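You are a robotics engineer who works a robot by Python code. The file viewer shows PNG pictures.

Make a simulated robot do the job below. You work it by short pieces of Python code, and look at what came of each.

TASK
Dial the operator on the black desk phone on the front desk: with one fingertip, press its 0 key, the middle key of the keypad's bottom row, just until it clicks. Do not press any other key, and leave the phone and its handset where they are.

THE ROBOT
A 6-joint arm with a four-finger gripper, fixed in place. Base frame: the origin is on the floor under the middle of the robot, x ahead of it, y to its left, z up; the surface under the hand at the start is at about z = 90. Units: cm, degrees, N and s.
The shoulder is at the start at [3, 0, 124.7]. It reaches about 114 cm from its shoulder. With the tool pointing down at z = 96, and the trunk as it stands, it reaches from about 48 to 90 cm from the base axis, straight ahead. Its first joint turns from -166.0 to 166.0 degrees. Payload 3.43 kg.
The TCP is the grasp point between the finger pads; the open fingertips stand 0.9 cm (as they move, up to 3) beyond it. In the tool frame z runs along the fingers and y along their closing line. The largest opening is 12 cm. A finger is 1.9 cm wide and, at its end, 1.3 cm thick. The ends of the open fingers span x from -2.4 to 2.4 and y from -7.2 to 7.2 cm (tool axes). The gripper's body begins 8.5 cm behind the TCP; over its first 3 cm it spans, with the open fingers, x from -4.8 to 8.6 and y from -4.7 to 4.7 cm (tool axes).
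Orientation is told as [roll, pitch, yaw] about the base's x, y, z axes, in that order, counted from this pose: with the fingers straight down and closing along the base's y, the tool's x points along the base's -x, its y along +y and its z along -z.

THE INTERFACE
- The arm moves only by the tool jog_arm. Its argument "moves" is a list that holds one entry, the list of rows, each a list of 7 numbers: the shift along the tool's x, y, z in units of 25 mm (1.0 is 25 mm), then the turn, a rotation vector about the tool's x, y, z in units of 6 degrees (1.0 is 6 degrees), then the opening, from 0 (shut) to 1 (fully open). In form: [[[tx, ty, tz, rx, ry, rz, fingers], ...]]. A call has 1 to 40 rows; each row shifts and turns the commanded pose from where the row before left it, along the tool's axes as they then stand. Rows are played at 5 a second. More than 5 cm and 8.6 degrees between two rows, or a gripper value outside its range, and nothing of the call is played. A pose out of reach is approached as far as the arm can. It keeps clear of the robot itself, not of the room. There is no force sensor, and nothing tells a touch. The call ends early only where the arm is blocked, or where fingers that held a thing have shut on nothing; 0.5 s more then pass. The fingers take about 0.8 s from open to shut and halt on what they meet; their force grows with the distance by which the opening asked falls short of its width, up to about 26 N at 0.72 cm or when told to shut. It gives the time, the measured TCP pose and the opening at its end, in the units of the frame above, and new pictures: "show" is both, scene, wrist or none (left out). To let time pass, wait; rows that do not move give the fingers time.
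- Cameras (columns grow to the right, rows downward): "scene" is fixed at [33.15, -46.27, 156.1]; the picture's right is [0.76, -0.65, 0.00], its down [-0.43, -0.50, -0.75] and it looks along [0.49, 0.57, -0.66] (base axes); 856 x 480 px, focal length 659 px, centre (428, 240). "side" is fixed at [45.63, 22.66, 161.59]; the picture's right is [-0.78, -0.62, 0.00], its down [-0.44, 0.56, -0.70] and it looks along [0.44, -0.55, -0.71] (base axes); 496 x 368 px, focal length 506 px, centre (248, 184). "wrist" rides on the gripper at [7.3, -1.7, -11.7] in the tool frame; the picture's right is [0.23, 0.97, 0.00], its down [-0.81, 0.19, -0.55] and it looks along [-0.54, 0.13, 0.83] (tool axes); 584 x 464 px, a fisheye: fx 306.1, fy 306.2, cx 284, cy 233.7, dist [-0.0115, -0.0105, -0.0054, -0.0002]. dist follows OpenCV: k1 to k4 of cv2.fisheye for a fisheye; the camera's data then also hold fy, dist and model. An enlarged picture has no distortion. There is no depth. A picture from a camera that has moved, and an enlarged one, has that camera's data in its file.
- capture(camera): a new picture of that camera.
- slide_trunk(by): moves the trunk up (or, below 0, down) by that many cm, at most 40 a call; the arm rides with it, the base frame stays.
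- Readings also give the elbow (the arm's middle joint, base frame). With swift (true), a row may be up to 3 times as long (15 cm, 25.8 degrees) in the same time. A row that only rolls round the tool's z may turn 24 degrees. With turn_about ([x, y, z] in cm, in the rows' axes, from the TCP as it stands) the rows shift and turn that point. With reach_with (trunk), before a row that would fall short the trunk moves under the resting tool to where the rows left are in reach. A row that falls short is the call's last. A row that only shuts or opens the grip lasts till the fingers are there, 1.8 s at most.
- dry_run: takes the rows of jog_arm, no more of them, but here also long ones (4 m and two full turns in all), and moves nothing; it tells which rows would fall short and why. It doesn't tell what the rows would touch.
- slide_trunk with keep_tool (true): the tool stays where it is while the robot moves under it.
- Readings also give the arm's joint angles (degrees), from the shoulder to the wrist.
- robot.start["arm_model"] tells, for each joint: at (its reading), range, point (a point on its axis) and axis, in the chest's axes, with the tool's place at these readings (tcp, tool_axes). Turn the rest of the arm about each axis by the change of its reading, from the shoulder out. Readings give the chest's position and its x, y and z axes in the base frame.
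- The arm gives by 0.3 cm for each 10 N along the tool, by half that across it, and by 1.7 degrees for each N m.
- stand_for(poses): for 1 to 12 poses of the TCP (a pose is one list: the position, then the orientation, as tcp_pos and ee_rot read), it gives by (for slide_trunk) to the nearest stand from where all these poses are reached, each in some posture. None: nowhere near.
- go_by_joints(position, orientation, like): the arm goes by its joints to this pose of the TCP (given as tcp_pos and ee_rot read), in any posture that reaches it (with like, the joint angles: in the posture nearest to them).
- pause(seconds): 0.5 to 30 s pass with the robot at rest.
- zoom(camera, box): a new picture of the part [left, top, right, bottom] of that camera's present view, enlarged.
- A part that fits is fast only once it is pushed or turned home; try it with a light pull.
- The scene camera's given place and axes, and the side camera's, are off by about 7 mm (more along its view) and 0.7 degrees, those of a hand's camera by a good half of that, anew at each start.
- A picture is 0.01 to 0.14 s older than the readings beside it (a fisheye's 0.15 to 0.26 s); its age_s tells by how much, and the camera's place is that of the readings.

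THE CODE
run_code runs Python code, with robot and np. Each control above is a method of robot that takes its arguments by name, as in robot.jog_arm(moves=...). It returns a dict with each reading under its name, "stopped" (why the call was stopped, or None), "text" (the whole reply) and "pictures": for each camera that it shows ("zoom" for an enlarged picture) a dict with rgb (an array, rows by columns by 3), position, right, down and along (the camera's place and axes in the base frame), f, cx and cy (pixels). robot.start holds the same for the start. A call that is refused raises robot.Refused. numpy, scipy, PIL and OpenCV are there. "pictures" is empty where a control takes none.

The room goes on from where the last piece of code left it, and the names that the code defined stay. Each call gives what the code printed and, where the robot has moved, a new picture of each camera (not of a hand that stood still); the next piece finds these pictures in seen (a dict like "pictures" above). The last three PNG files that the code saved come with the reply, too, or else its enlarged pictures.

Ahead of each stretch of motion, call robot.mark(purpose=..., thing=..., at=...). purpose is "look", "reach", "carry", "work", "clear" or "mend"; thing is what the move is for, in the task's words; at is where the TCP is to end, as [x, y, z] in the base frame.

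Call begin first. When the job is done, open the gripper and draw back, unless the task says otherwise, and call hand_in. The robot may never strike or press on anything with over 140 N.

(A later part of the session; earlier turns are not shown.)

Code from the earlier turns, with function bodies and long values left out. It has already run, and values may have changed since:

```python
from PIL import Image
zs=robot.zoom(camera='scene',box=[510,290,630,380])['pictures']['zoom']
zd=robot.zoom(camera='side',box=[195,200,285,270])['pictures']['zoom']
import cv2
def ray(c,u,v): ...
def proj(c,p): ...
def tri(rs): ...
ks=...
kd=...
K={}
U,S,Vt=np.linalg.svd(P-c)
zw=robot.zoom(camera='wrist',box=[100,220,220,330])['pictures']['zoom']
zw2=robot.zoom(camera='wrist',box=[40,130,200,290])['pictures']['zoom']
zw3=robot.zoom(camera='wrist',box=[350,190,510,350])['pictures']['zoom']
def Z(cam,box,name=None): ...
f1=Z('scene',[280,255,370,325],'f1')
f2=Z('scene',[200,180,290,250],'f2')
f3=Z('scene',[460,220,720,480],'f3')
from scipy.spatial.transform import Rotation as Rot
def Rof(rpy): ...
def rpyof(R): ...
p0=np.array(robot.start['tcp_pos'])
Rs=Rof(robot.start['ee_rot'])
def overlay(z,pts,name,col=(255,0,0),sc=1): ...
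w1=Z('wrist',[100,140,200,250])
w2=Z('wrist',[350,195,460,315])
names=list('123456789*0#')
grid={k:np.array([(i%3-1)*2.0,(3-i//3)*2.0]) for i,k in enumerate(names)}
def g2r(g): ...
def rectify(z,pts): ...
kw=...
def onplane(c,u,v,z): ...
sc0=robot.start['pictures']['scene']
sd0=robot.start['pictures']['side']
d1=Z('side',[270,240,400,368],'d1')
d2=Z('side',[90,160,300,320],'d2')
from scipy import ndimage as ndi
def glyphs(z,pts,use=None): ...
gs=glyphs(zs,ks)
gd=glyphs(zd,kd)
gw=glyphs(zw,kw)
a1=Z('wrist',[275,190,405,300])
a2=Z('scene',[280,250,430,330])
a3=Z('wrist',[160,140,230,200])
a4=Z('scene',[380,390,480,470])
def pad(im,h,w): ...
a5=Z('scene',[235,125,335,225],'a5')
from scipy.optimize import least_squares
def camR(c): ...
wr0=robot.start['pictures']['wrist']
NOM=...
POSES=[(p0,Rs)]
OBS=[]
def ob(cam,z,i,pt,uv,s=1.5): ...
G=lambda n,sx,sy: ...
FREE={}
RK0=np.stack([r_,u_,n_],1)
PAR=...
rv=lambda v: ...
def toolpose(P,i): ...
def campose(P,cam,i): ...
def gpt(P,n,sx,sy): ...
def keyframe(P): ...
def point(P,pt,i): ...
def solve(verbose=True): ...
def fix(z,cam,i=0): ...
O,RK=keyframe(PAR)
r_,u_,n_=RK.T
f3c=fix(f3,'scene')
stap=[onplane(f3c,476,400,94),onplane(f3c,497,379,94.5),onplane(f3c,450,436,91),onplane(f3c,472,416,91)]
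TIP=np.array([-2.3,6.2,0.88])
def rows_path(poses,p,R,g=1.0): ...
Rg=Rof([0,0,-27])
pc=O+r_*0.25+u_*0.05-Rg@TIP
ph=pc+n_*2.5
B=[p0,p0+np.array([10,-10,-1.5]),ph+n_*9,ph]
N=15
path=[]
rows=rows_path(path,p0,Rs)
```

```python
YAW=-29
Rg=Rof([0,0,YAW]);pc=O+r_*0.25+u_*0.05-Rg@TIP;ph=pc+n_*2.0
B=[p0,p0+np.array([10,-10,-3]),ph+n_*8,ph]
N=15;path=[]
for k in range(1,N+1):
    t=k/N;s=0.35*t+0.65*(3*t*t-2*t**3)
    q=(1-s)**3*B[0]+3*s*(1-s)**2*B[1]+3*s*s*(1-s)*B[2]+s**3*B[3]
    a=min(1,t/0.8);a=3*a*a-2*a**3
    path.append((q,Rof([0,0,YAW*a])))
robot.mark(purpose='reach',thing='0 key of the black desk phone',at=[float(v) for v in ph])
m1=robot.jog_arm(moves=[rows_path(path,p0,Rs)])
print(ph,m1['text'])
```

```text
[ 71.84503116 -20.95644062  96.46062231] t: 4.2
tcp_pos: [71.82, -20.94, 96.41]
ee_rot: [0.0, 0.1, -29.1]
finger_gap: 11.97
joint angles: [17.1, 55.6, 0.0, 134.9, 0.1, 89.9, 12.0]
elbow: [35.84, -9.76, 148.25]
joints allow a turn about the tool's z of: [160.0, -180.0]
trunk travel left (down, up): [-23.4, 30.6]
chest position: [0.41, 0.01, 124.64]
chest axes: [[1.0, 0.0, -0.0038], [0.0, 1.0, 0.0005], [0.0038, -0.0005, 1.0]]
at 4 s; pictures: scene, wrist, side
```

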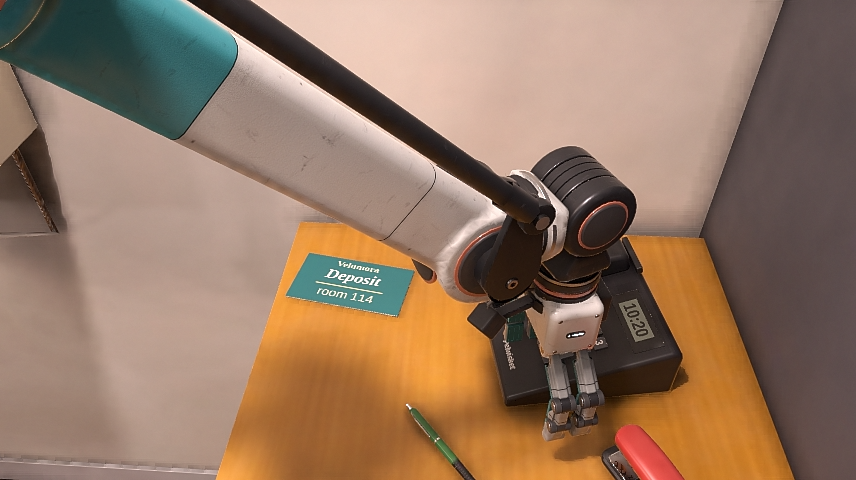

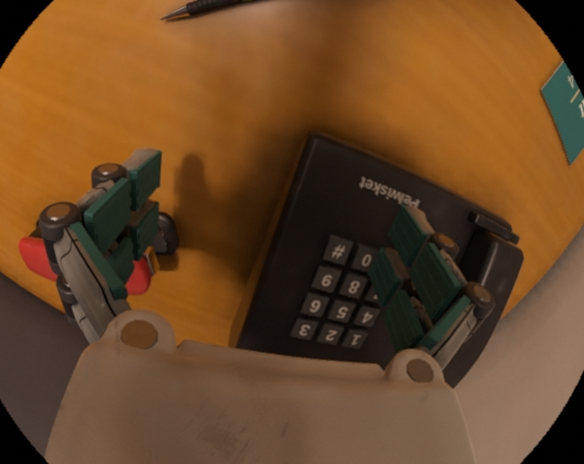

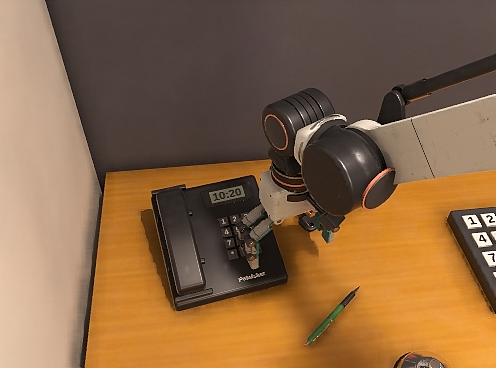

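```python
POSES.append((np.array(m1['tcp_pos']),Rof(m1['ee_rot'])));PAR['pose1']=np.zeros(6)
h1=Z('wrist',[285,228,410,353]);h2=Z('side',[212,185,312,280]);h3=Z('scene',[500,305,640,445])
kp=[point(PAR,('key',k),1) for k in names]
gp=[point(PAR,G(n,sx,sy),1) for n in('su','sl','cm','cd','po','pi') for sx in(1,-1) for sy in(1,-1)]
overlay(fix(h1,'wrist',1),kp+gp,'h1',sc=1.5);overlay(fix(h2,'side',1),kp+gp,'h2',sc=2);overlay(fix(h3,'scene',1),gp,'h3',sc=2)
```

```text
at 4 s; pictures: h1.png, h2.png, h3.png
```

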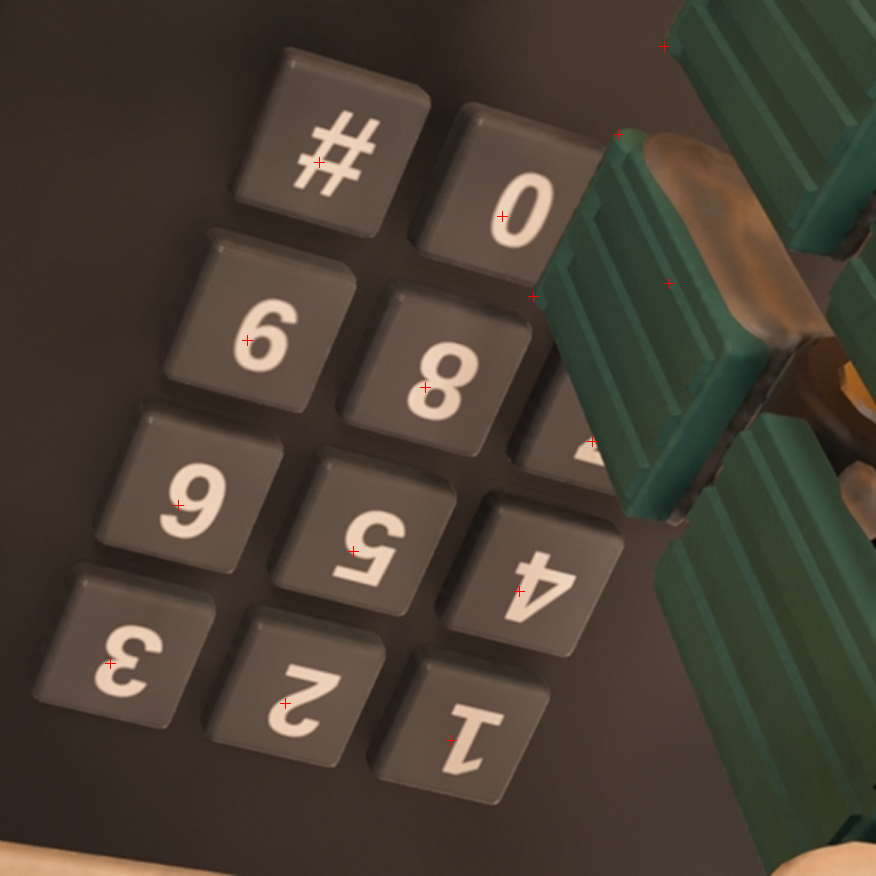

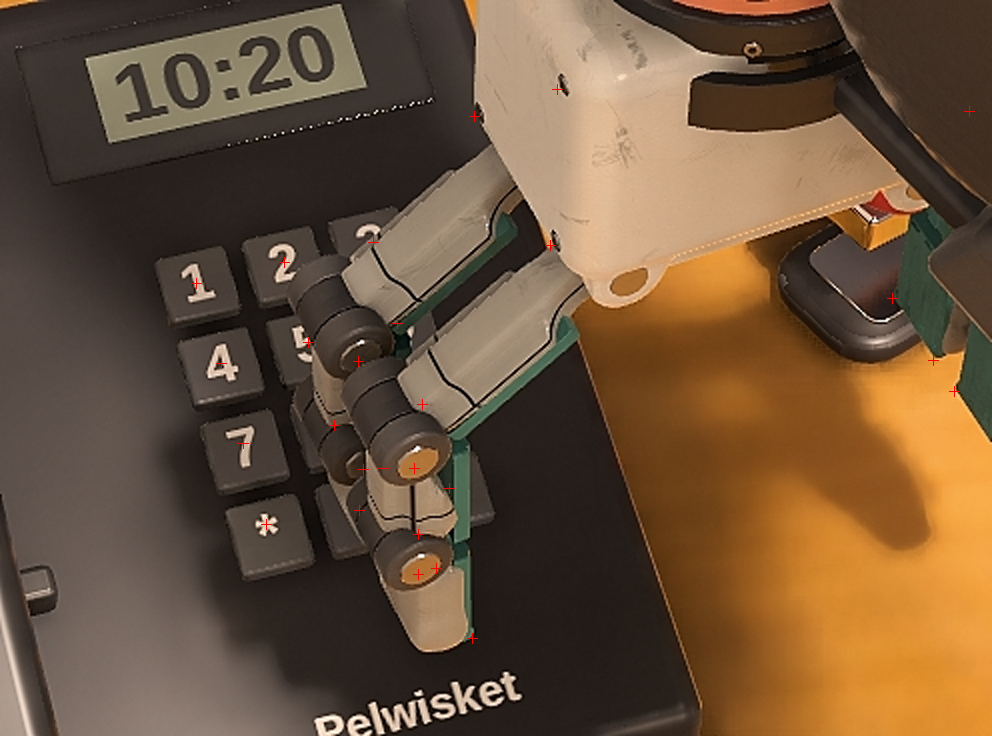

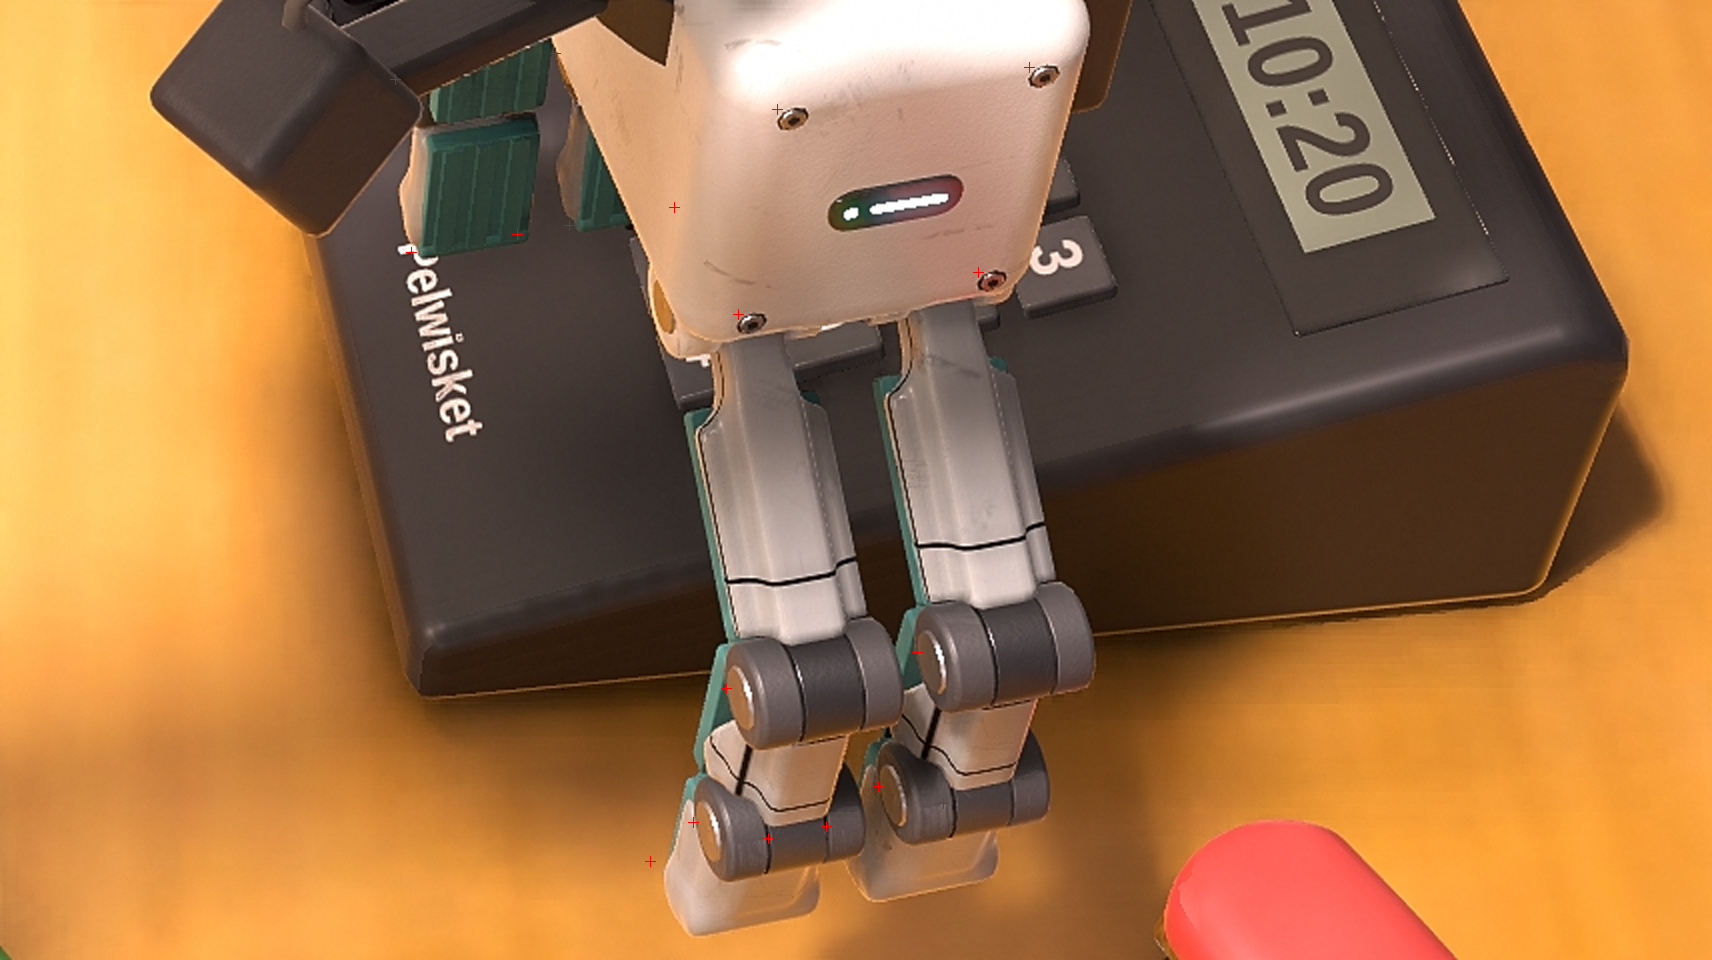

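```python
kh={k:np.array(v)/1.5 for k,v in {'#':(337,153),'0':(522,210),'9':(265,335),'8':(443,381),'6':(193,500),'5':(370,548),'4':(537,587),'3':(128,662),'2':(303,700),'1':(470,740)}.items()}
gh=glyphs(h1,kh)
for k in gh: ob('wrist',h1,1,('key',k),gh[k],0.6)
for pt,uv in [(G('su',1,1),(564,85)),(G('sl',1,1),(556,239)),(G('sl',-1,1),(479,111)),(G('cm',1,1),(418,463)),(G('cd',1,1),(422,569)),(G('cm',-1,1),(361,355)),(G('cb',1,1),(628,283))]: ob('side',h2,1,pt,np.array(uv)/2,1)
for pt,uv in [(G('su',1,-1),(793,119)),(G('su',-1,-1),(1044,76)),(G('sl',1,-1),(752,323)),(G('sl',-1,-1),(992,281)),(G('cm',1,-1),(739,697)),(G('cm',-1,-1),(931,662)),(G('cd',1,-1),(707,831)),(G('cd',-1,-1),(892,796)),(G('po',1,1),(423,258)),(G('pi',1,1),(528,240)),(G('pi',-1,1),(581,231))]: ob('scene',h3,1,pt,np.array(uv)/2,1.2)
solve()
def report(i):
    O,RK=keyframe(PAR);p,R=toolpose(PAR,i)
    for n,t in (('TIP',TIP),('padcorner',gpt(PAR,'po',-1,1)),('outer',np.array([-2.4,7.2,0.9])),('other finger',gpt(PAR,'pi',1,1))):
        print(n,(RK.T@(p+R@t-O)).round(2))
report(1);print(keyframe(PAR))
s1=Z('side',[280,170,380,250],'s1');s2=Z('wrist',[10,190,200,330],'s2');s3=Z('scene',[530,390,700,480],'s3')
```

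```text
cost 27.111602413924757 272 98
scene [ 0.067  0.561 -0.864  0.055  0.427  0.471] [0.09 0.14 0.12 0.1  0.08 0.06]
side [-0.221  0.199 -0.471  0.075  0.199  0.162] [0.08 0.15 0.19 0.08 0.09 0.14]
wrist [ 0.545  0.284 -0.532  0.101  0.33  -0.238] [0.03 0.02 0.07 0.09 0.08 0.05]
kp [ 77.261 -16.591  93.764  -0.579  -0.845  -0.365] [0.05 0.03 0.07 0.17 0.22 0.23]
pitch [2.007] [0.01]
su [  1.758   4.292 -13.996] [0.01 0.04 0.07]
sl [ 1.755  4.308 -9.81 ] [0.01 0.04 0.06]
cb [ 2.498  3.108 -8.879] [0.02 0.02 0.06]
cm [ 2.484  7.344 -5.539] [0.02 0.02 0.06]
cd [ 2.494  7.26  -2.134] [0.02 0.02 0.06]
pad [2.339 0.468 6.012 0.881] [0.01 0.01 0.02 0.05]
wc1 [68.849  0.983 89.924] [0.09 0.08 0.14]
wc2 [76.131  6.133 89.946] [0.12 0.1  0.16]
wc3 [59.692 14.095 89.859] [0.1  0.16 0.22]
wc4 [69.898  5.57  89.978] [0.1  0.1  0.16]
wpen [ 60.813 -10.554  90.217] [0.07 0.05 0.14]
wdc [113.568 -17.061  89.652] [0.29 0.14 0.29]
pose0 [ 0.005  0.02  -0.002  0.011  0.059 -0.048] [0.03 0.03 0.03 0.06 0.07 0.06]
pose1 [-0.005 -0.022  0.005 -0.097 -0.006 -0.037] [0.03 0.03 0.03 0.07 0.07 0.06]
TIP [0.3  0.19 1.79]
padcorner [0.48 0.25 1.78]
outer [-0.7   0.18  1.78]
other finger [ 0.78 -2.44  2.54]
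(array([ 77.26060509, -16.59063885,  93.76384089]), array([[-0.57618964,  0.78635757, -0.22281667],
       [-0.81731502, -0.553935  ,  0.15859439],
       [ 0.00128595,  0.27349186,  0.96187346]]))
at 4 s; pictures: s1.png, s2.png, s3.png
```

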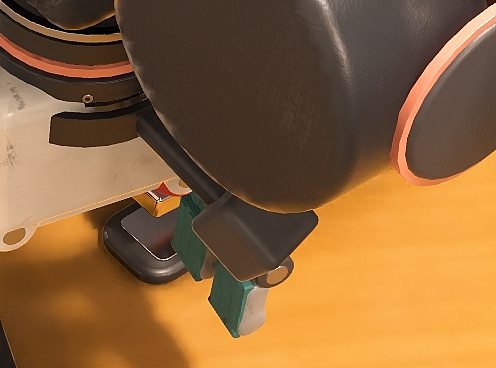

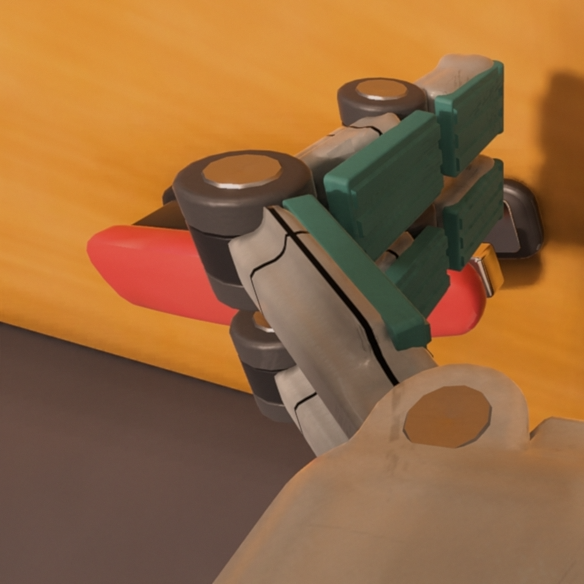

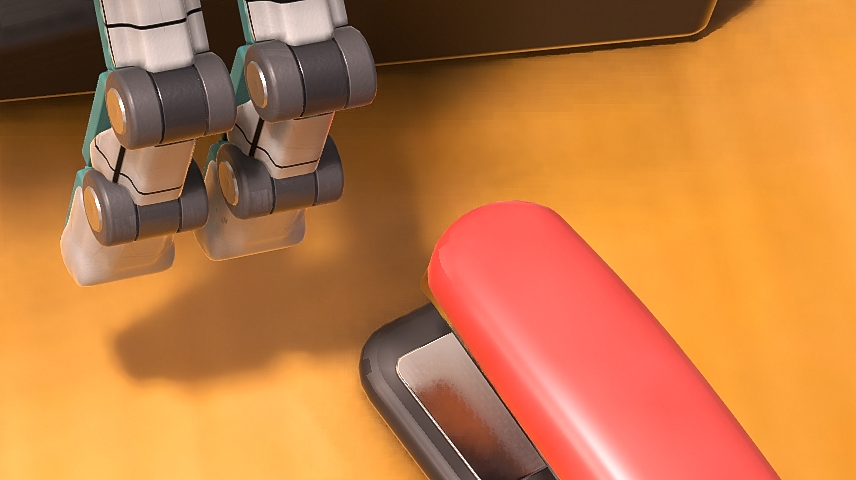

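```python
s2c=fix(s2,'wrist',1);s3c=fix(s3,'scene',1)
o1,da=ray(s3c,432,295);_,db=ray(s3c,550,470);nn=np.cross(da,db);o2,dw=ray(s2c,170,229)
q=o2+dw*((o1-o2)@nn)/(dw@nn);p1,R1=POSES[1]
nose=onplane(s3c,428,275,q[2]);gap=R1.T@(nose-p1);print('stapler edge',q.round(1),'nose in tool frame',gap.round(1))
assert gap[0]<-4.3
O,RK=keyframe(PAR);r_,u_,n_=RK.T
def step(dk,fr,R):
    d=R.T@(RK@np.array(dk))/2.5
    return [[*map(float,d*f),0,0,0,1.0] for f in fr]
dk=np.array([-0.1,-0.09,-1.80])
robot.mark(purpose='work',thing='0 key of the black desk phone',at=[float(v) for v in p1+RK@(dk+[0,0,-0.25])])
m2=robot.jog_arm(moves=[step(dk,[.2,.28,.24,.16,.08,.04],R1)]);print(m2['text'])
def addpose(m):
    POSES.append((np.array(m['tcp_pos']),Rof(m['ee_rot'])));i=len(POSES)-1;PAR['pose%d'%i]=PAR['pose1'].copy();return i
i=addpose(m2);report(i)
t1=Z('wrist',[285,228,410,353]);t2=Z('wrist',[325,232,405,312],'t2');t3=Z('side',[205,180,290,275],'t3')
Image.fromarray(t1['rgb']).save('t1.png')
```

```text
stapler edge [ 69.3 -39.8  93.6] nose in tool frame [-5.5 -7.4  2.8]
t: 5.5
tcp_pos: [72.25, -21.2, 95.05]
ee_rot: [0.0, 0.1, -29.1]
finger_gap: 12.03
joint angles: [17.1, 57.6, 0.0, 135.7, 0.2, 89.9, 12.0]
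elbow: [36.36, -10.45, 146.91]
joints allow a turn about the tool's z of: [160.0, -180.0]
trunk travel left (down, up): [-23.4, 30.6]
chest position: [0.41, -0.0, 124.64]
chest axes: [[1.0, 0.0, -0.0038], [0.0, 1.0, 0.0005], [0.0038, -0.0005, 1.0]]
TIP [0.26 0.3  0.35]
padcorner [0.45 0.36 0.33]
outer [-0.74  0.29  0.33]
other finger [ 0.75 -2.33  1.1 ]
at 6 s; pictures: scene, wrist, side, t2.png, t3.png, t1.png
```

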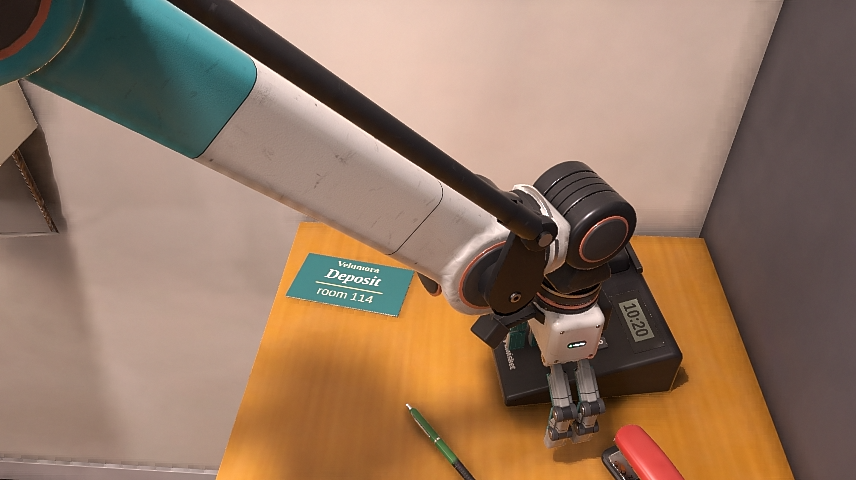

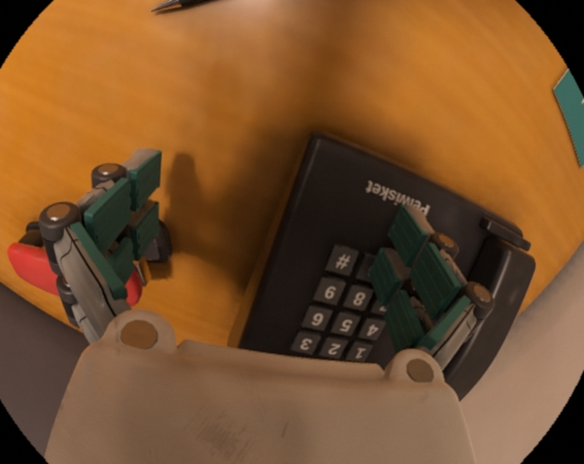

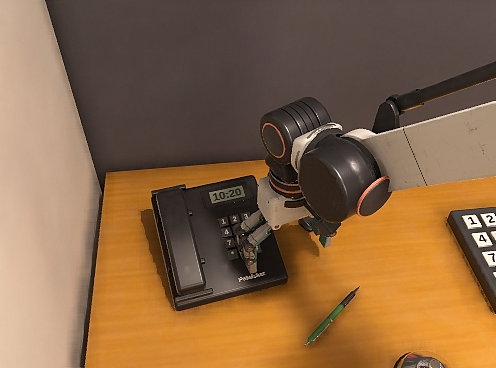

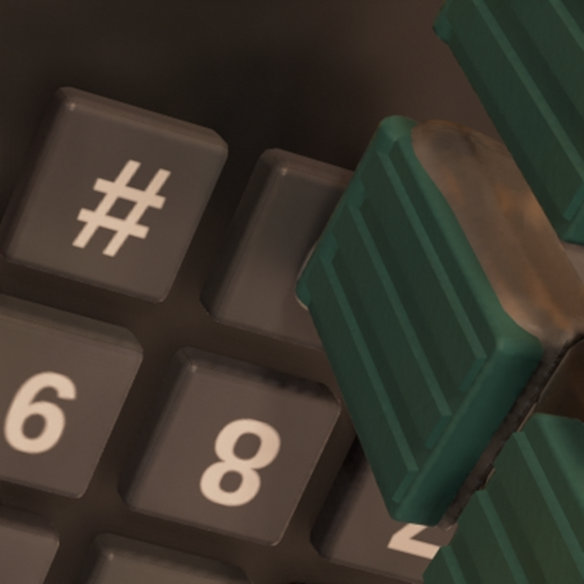

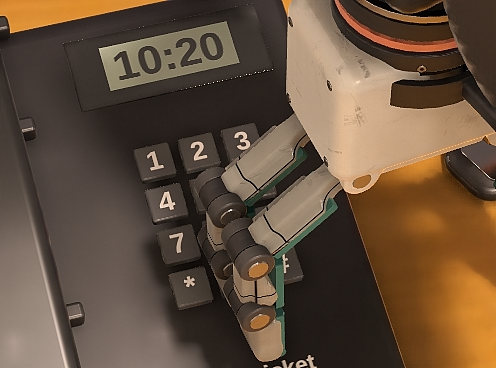

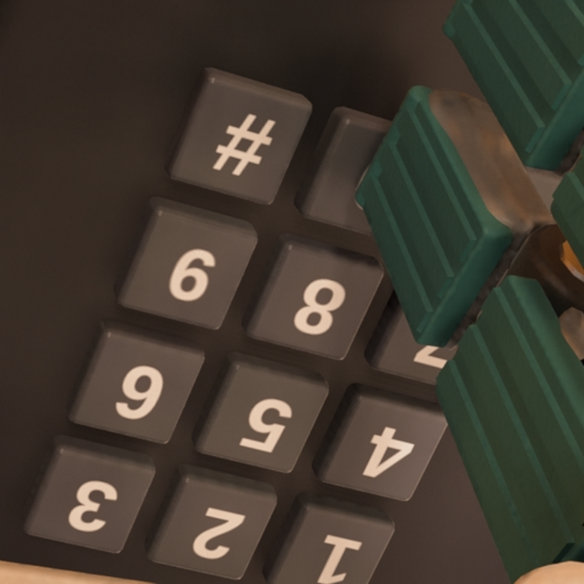

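```python
cap=robot.capture(camera='wrist');print(cap['text']);print({k:v for k,v in cap['pictures']['wrist'].items() if k in('position','age_s')},t1['position'],h1['position'])
print('expected cam pos from m2',POSES[2][0]+POSES[2][1]@NOM['wrist'][0])
def keyview(z,i,use='#98654'):
    zc=fix(z,'wrist',i);pts={k:proj(zc,point(PAR,('key',k),i)) for k in names}
    g=glyphs(z,pts,use=list(use))
    g=glyphs(z,g,use=list(use))
    P3=np.array([point(PAR,('key',k),i) for k in g]);uv=np.array(list(g.values()))
    def f(x):
        c=dict(zc);c['position']=zc['position']+RK@x;return (proj(c,P3)-uv).ravel()
    s=least_squares(f,np.zeros(3));print('camera shift in key frame',s.x.round(3),'rms',np.std(s.fun).round(2))
    zc['position']=zc['position']+RK@s.x
    return zc,g
def ortho(zc,S2=150):
    rr,uu=np.meshgrid(np.arange(-1.5,3.3,1/S2),np.arange(3.2,-1.4,-1/S2))
    uv=proj(zc,O+rr[...,None]*r_+uu[...,None]*u_).astype(np.float32)
    return cv2.remap(zc['rgb'],uv[...,0],uv[...,1],cv2.INTER_CUBIC)
hc,_=keyview(h1,1,'#9865432');tc,gt=keyview(t1,2,'#9865432')
A,Bm=ortho(hc),ortho(tc)
Image.fromarray(np.clip(np.hstack([A,Bm])*1.8,0,255).astype(np.uint8)).save('o.png')
t4=Z('scene',[500,305,640,460],'t4')
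```

```text
taken
{'position': array([ 65.23, -19.17, 106.64]), 'age_s': 0.225} [ 65.23 -19.17 106.64] [ 64.68 -19.   108.19]
expected cam pos from m2 [ 65.2837969  -19.30258212 106.71225191]
camera shift in key frame [-0.007  0.006 -0.01 ] rms 0.16
camera shift in key frame [-0.111 -0.153 -0.1  ] rms 0.22
at 6 s; pictures: o.png, t4.png
```

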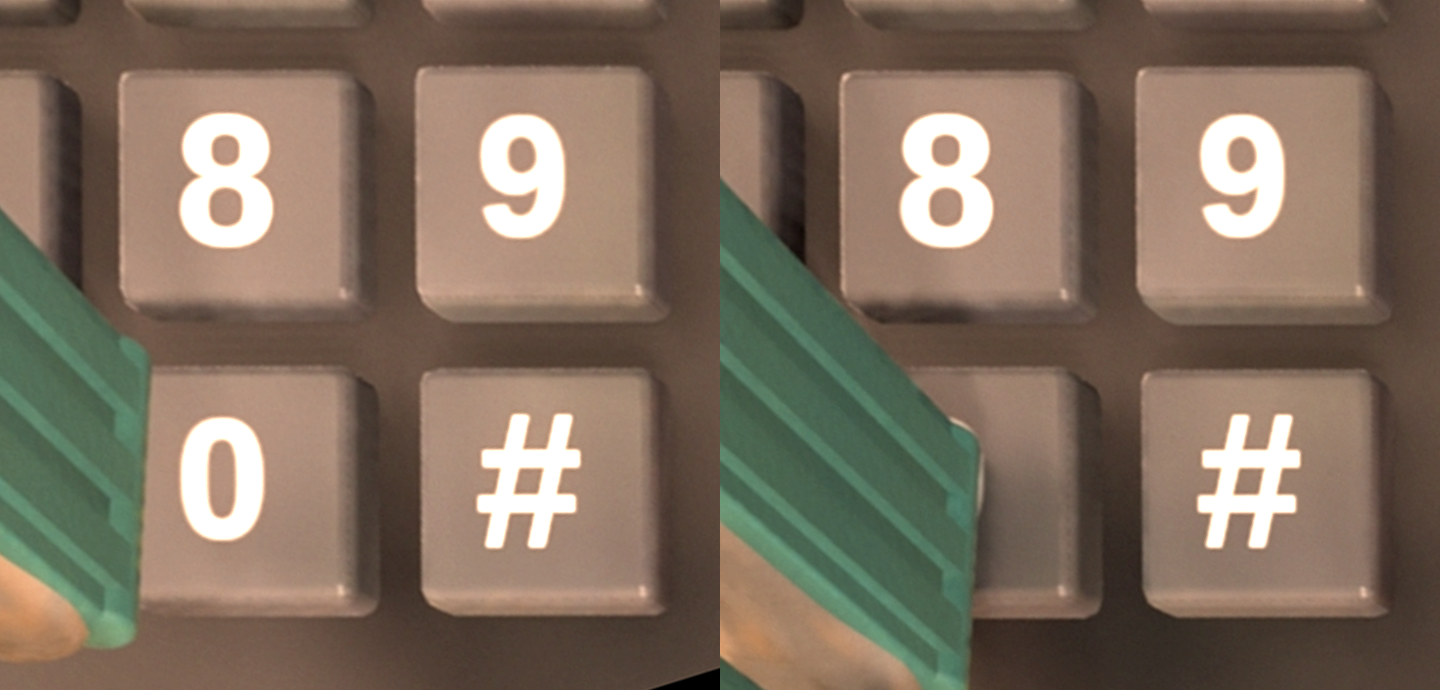

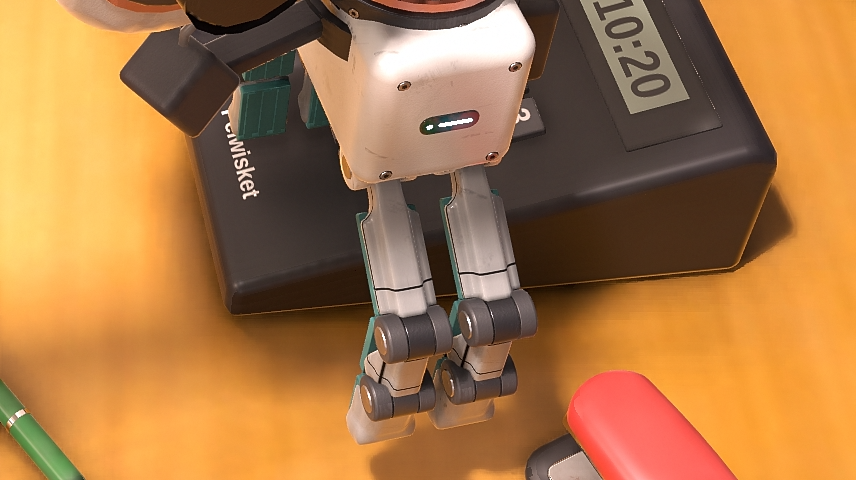

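```python
import time
m3=robot.jog_arm(moves=[step([0.02,-0.03,-0.45],[.35,.3,.22,.13],R1)]);print(m3['text'])
time.sleep(0.6)
i=addpose(m3);report(i)
v1=Z('wrist',[285,228,410,353]);v3=Z('side',[205,180,290,275],'v3')
vc,gv=keyview(v1,i,'#9865432');print(v1['position'])
C=ortho(vc)
Image.fromarray(np.clip(np.hstack([Bm,C])*1.8,0,255).astype(np.uint8)).save('o.png')
```

```text
t: 6.4
tcp_pos: [72.24, -21.14, 94.38]
ee_rot: [0.5, -0.1, -29.1]
finger_gap: 12.03
joint angles: [17.2, 57.9, 0.0, 136.0, 0.6, 89.6, 11.8]
elbow: [36.49, -10.35, 146.69]
joints allow a turn about the tool's z of: [160.0, -180.0]
trunk travel left (down, up): [-23.4, 30.6]
chest position: [0.37, 0.03, 124.64]
chest axes: [[1.0, 0.0, -0.0036], [0.0, 1.0, 0.0003], [0.0036, -0.0003, 1.0]]
TIP [ 0.21  0.1  -0.22]
padcorner [ 0.4   0.15 -0.24]
outer [-0.79  0.09 -0.23]
other finger [ 0.69 -2.54  0.51]
camera shift in key frame [-0.114  0.029  0.12 ] rms 0.35
[ 65.09 -19.23 106.32]
at 6 s; pictures: scene, wrist, side, v3.png, o.png
```

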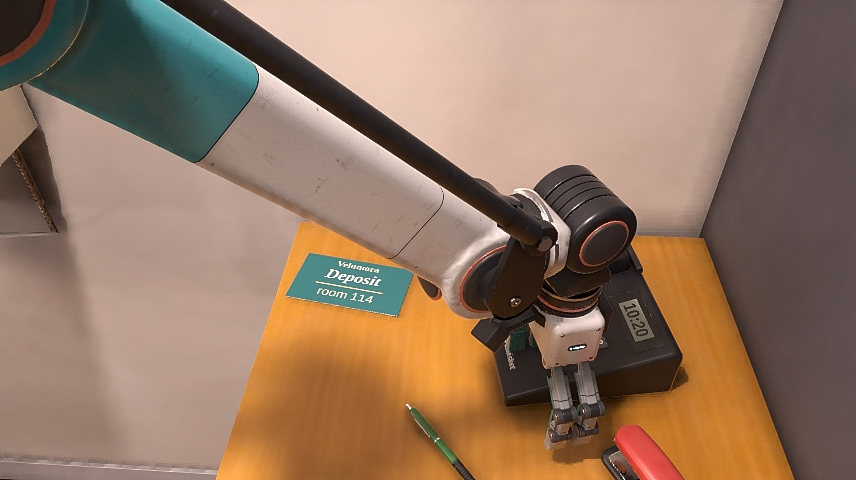

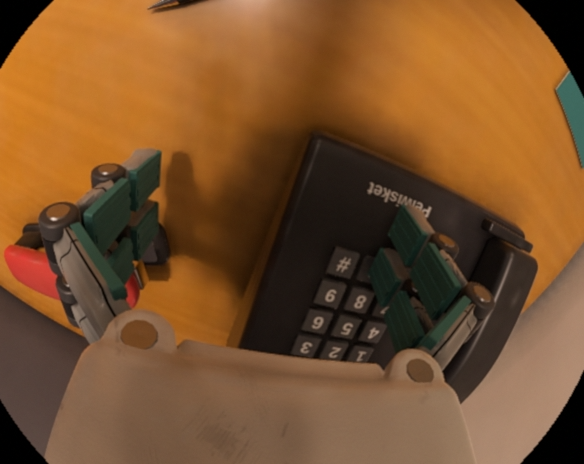

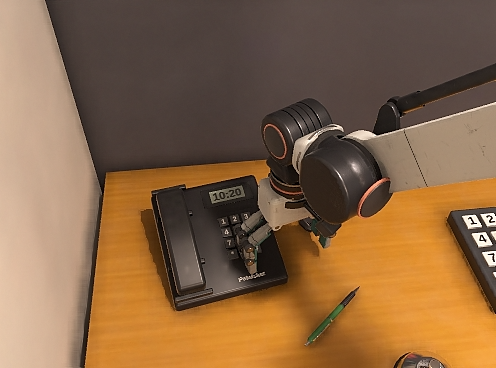

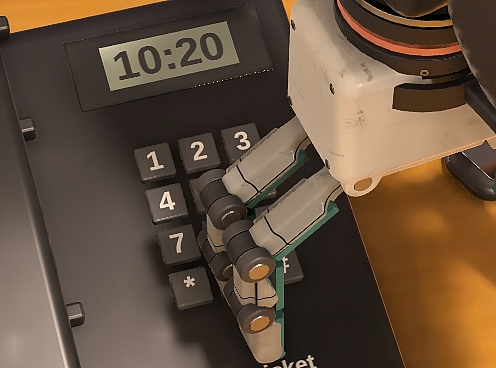

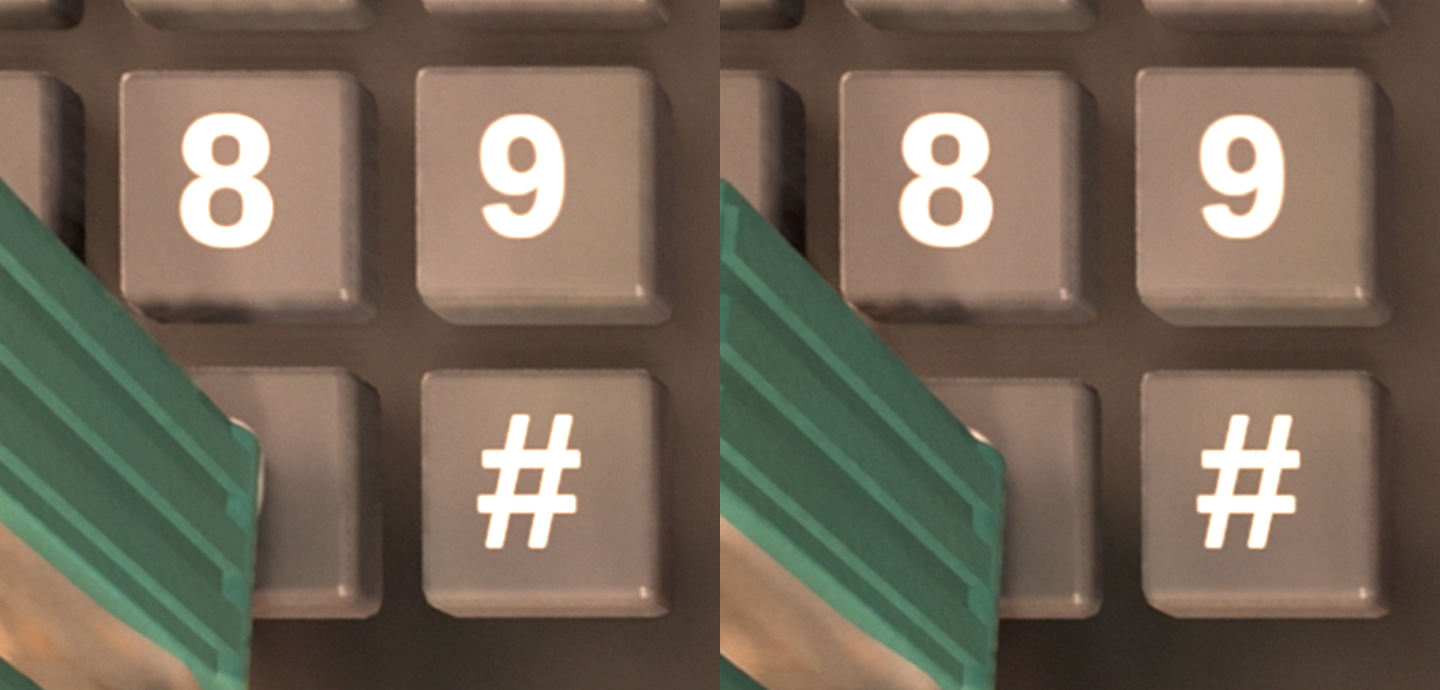

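```python
def spot(im,x,y,w=14):
    g=ndi.gaussian_filter(im.astype(float).mean(2),2)-ndi.gaussian_filter(im.astype(float).mean(2),7)
    s=g[y-w:y+w+1,x-w:x+w+1];m=np.clip(s-0.6*s.max(),0,None);cy,cx=ndi.center_of_mass(m);return np.array([x-w+cx,y-w+cy])
def depth(im,zc,x=357,y=599):
    d=(spot(im,x,y)-spot(im,644,592))-(spot(Bm,342,590)-spot(Bm,644,592))
    v=RK.T@(O+0.78*r_-0.73*u_-zc['position']);k=np.array([v[0],-v[1]])/-v[2]*150
    return d.round(1),k.round(1),round(float(d@k/(k@k)),3)
print(depth(A,hc,342,590),depth(C,vc))
print('8 key',spot(Bm,345,293),spot(C,345,293))
v2=Z('wrist',[335,240,400,305],'v2')
Image.fromarray(np.clip(cv2.resize(np.hstack([Bm[330:660,230:480],C[330:660,230:480]]),None,fx=3,fy=3,interpolation=cv2.INTER_CUBIC)*2.0,0,255).astype(np.uint8)).save('o.png')
print(np.degrees(Rot.from_matrix(camR(v1)@camR(t1).T).as_rotvec())@R1)
```

```text
(array([-0.3,  0.3]), array([-73.3, -37. ]), 0.002) (array([15.9,  7.1]), array([-82.3, -43.3]), -0.187)
8 key [343.65628454 294.02330444] [343.29168253 293.91454235]
[-0.43900708 -0.03514752 -0.07064813]
at 6 s; pictures: v2.png, o.png
```

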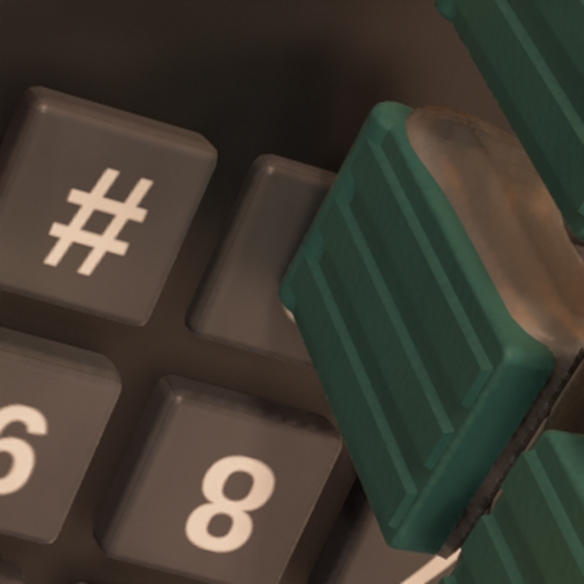

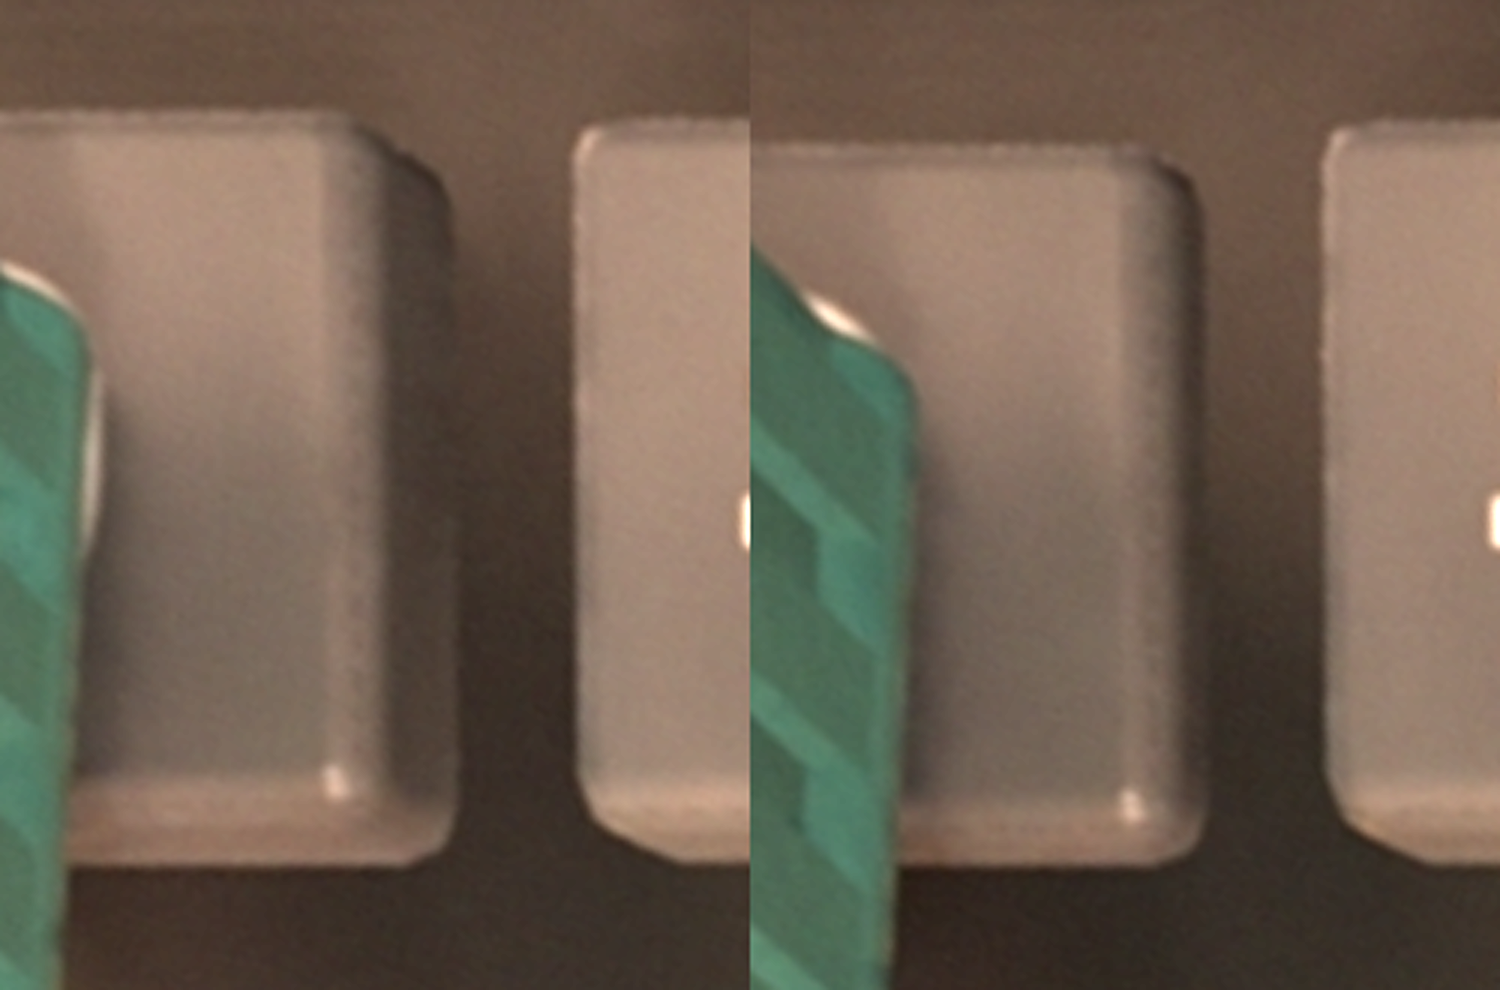

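```python
m4=robot.jog_arm(moves=[step([0.01,0,-0.13],[.55,.45],R1)]);print(m4['text'])
time.sleep(0.5)
i=addpose(m4);report(i)
x1=Z('wrist',[285,228,410,353]);x3=Z('side',[205,180,290,275],'x3')
xc,gx=keyview(x1,i,'#9865432');print(x1['position'])
D=ortho(xc);print(depth(D,xc,360,601),'8 key',spot(D,345,293),'# key',spot(D,644,592),spot(Bm,644,592))
print(np.degrees(Rot.from_matrix(camR(x1)@camR(t1).T).as_rotvec())@R1)
Image.fromarray(np.clip(np.hstack([C,D])*1.8,0,255).astype(np.uint8)).save('o.png')
```

```text
t: 7.3
tcp_pos: [72.39, -20.97, 94.53]
ee_rot: [1.1, -0.2, -28.8]
finger_gap: 12.05
joint angles: [17.3, 58.1, 0.0, 136.1, 1.0, 89.5, 11.5]
elbow: [36.83, -10.77, 146.42]
joints allow a turn about the tool's z of: [160.0, -180.0]
trunk travel left (down, up): [-23.4, 30.6]
chest position: [0.37, 0.04, 124.63]
chest axes: [[1.0, 0.0001, -0.0032], [-0.0001, 1.0, 0.0], [0.0032, 0.0, 1.0]]
TIP [-0.03  0.15 -0.01]
padcorner [ 0.15  0.2  -0.03]
outer [-1.03  0.14 -0.01]
other finger [ 0.47 -2.48  0.72]
camera shift in key frame [ 0.077 -0.05  -0.155] rms 0.39
[ 65.13 -19.24 106.16]
(array([15.7,  7.8]), array([-84.6, -43.9]), -0.184) 8 key [344.44508745 294.39119167] # key [644.82101145 592.88793058] [643.31128246 592.21382732]
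[-0.75061426 -0.13045929 -0.30175479]
at 7 s; pictures: scene, wrist, side, x3.png, o.png
```

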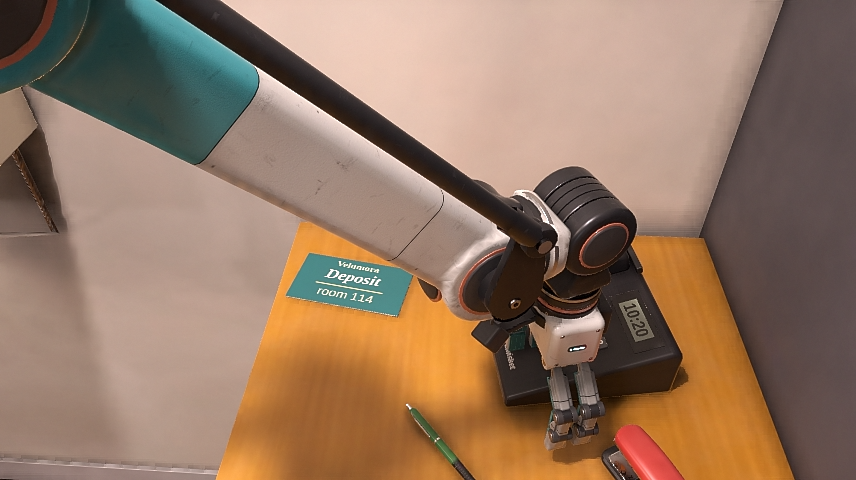

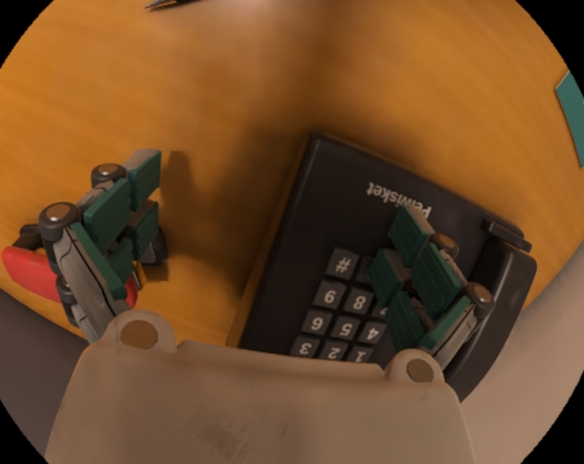

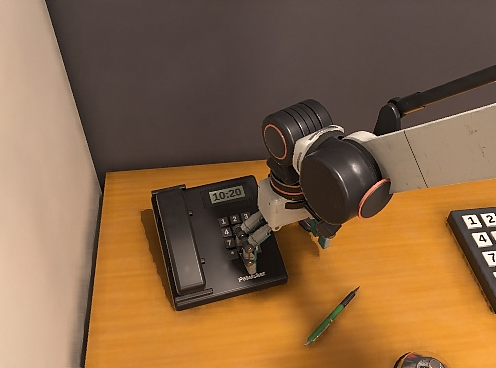

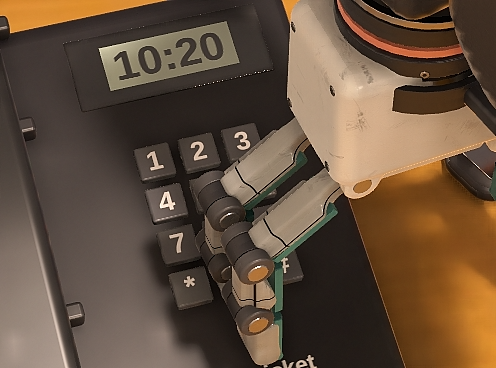

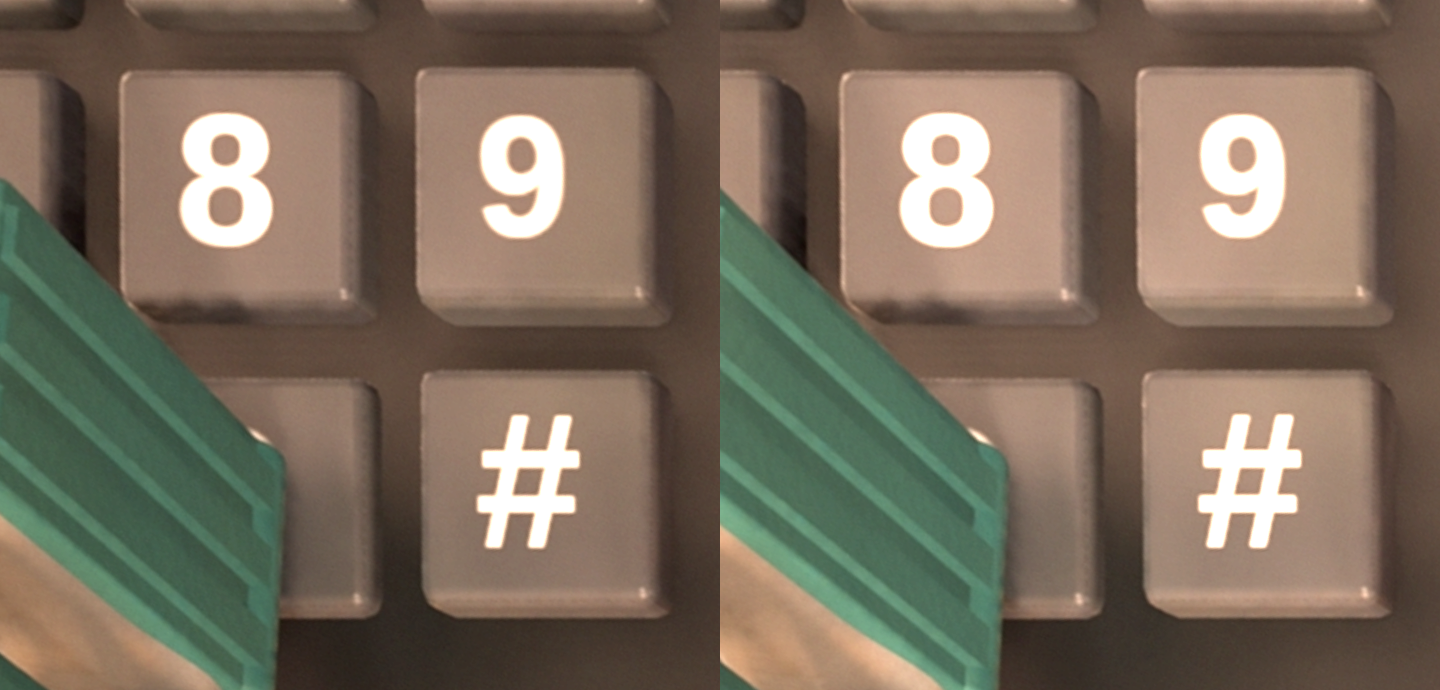

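```python
pa=np.array(m4['tcp_pos']);pe=pa+n_*13+np.array([-3,1,0])
B=[pa,pa+n_*5,pa+n_*10,pe];N=8;path=[]
for k in range(1,N+1):
    t=k/N;s=0.35*t+0.65*(3*t*t-2*t**3)
    path.append(((1-s)**3*B[0]+3*s*(1-s)**2*B[1]+3*s*s*(1-s)*B[2]+s**3*B[3],Rg))
robot.mark(purpose='clear',thing='0 key of the black desk phone',at=[float(v) for v in pe])
m5=robot.jog_arm(moves=[rows_path(path,pa,Rg)]);print(m5['text'])
e1=Z('side',[90,160,300,320]);e2=Z('side',[195,200,285,270])
Image.fromarray(np.vstack([np.hstack([d2['rgb'],e1['rgb']]),np.hstack([zd['rgb'],e2['rgb']])])).save('e.png')
ge=glyphs(e2,kd);print({k:(ge[k]-gd[k]).round(1).tolist() for k in ge})
```

```text
t: 9.3
tcp_pos: [66.46, -18.15, 106.72]
ee_rot: [0.1, 0.1, -29.1]
finger_gap: 11.95
joint angles: [16.1, 39.9, 0.0, 131.2, 0.1, 89.8, 12.9]
elbow: [28.64, -7.49, 156.56]
joints allow a turn about the tool's z of: [160.0, -180.0]
trunk travel left (down, up): [-23.4, 30.6]
chest position: [0.38, 0.01, 124.63]
chest axes: [[1.0, 0.0, -0.0033], [0.0, 1.0, 0.0002], [0.0033, -0.0002, 1.0]]
{'1': [0.0, -0.0], '2': [-0.0, -0.1], '3': [0.0, -0.0], '4': [0.1, -0.1], '5': [-0.0, -0.0], '6': [-0.0, -0.0], '7': [0.1, -0.1], '8': [0.0, -0.0], '9': [0.0, -0.1], '*': [0.1, -0.1], '0': [-0.0, 0.1], '#': [0.1, -0.0]}
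at 9 s; pictures: scene, wrist, side, e.png
```

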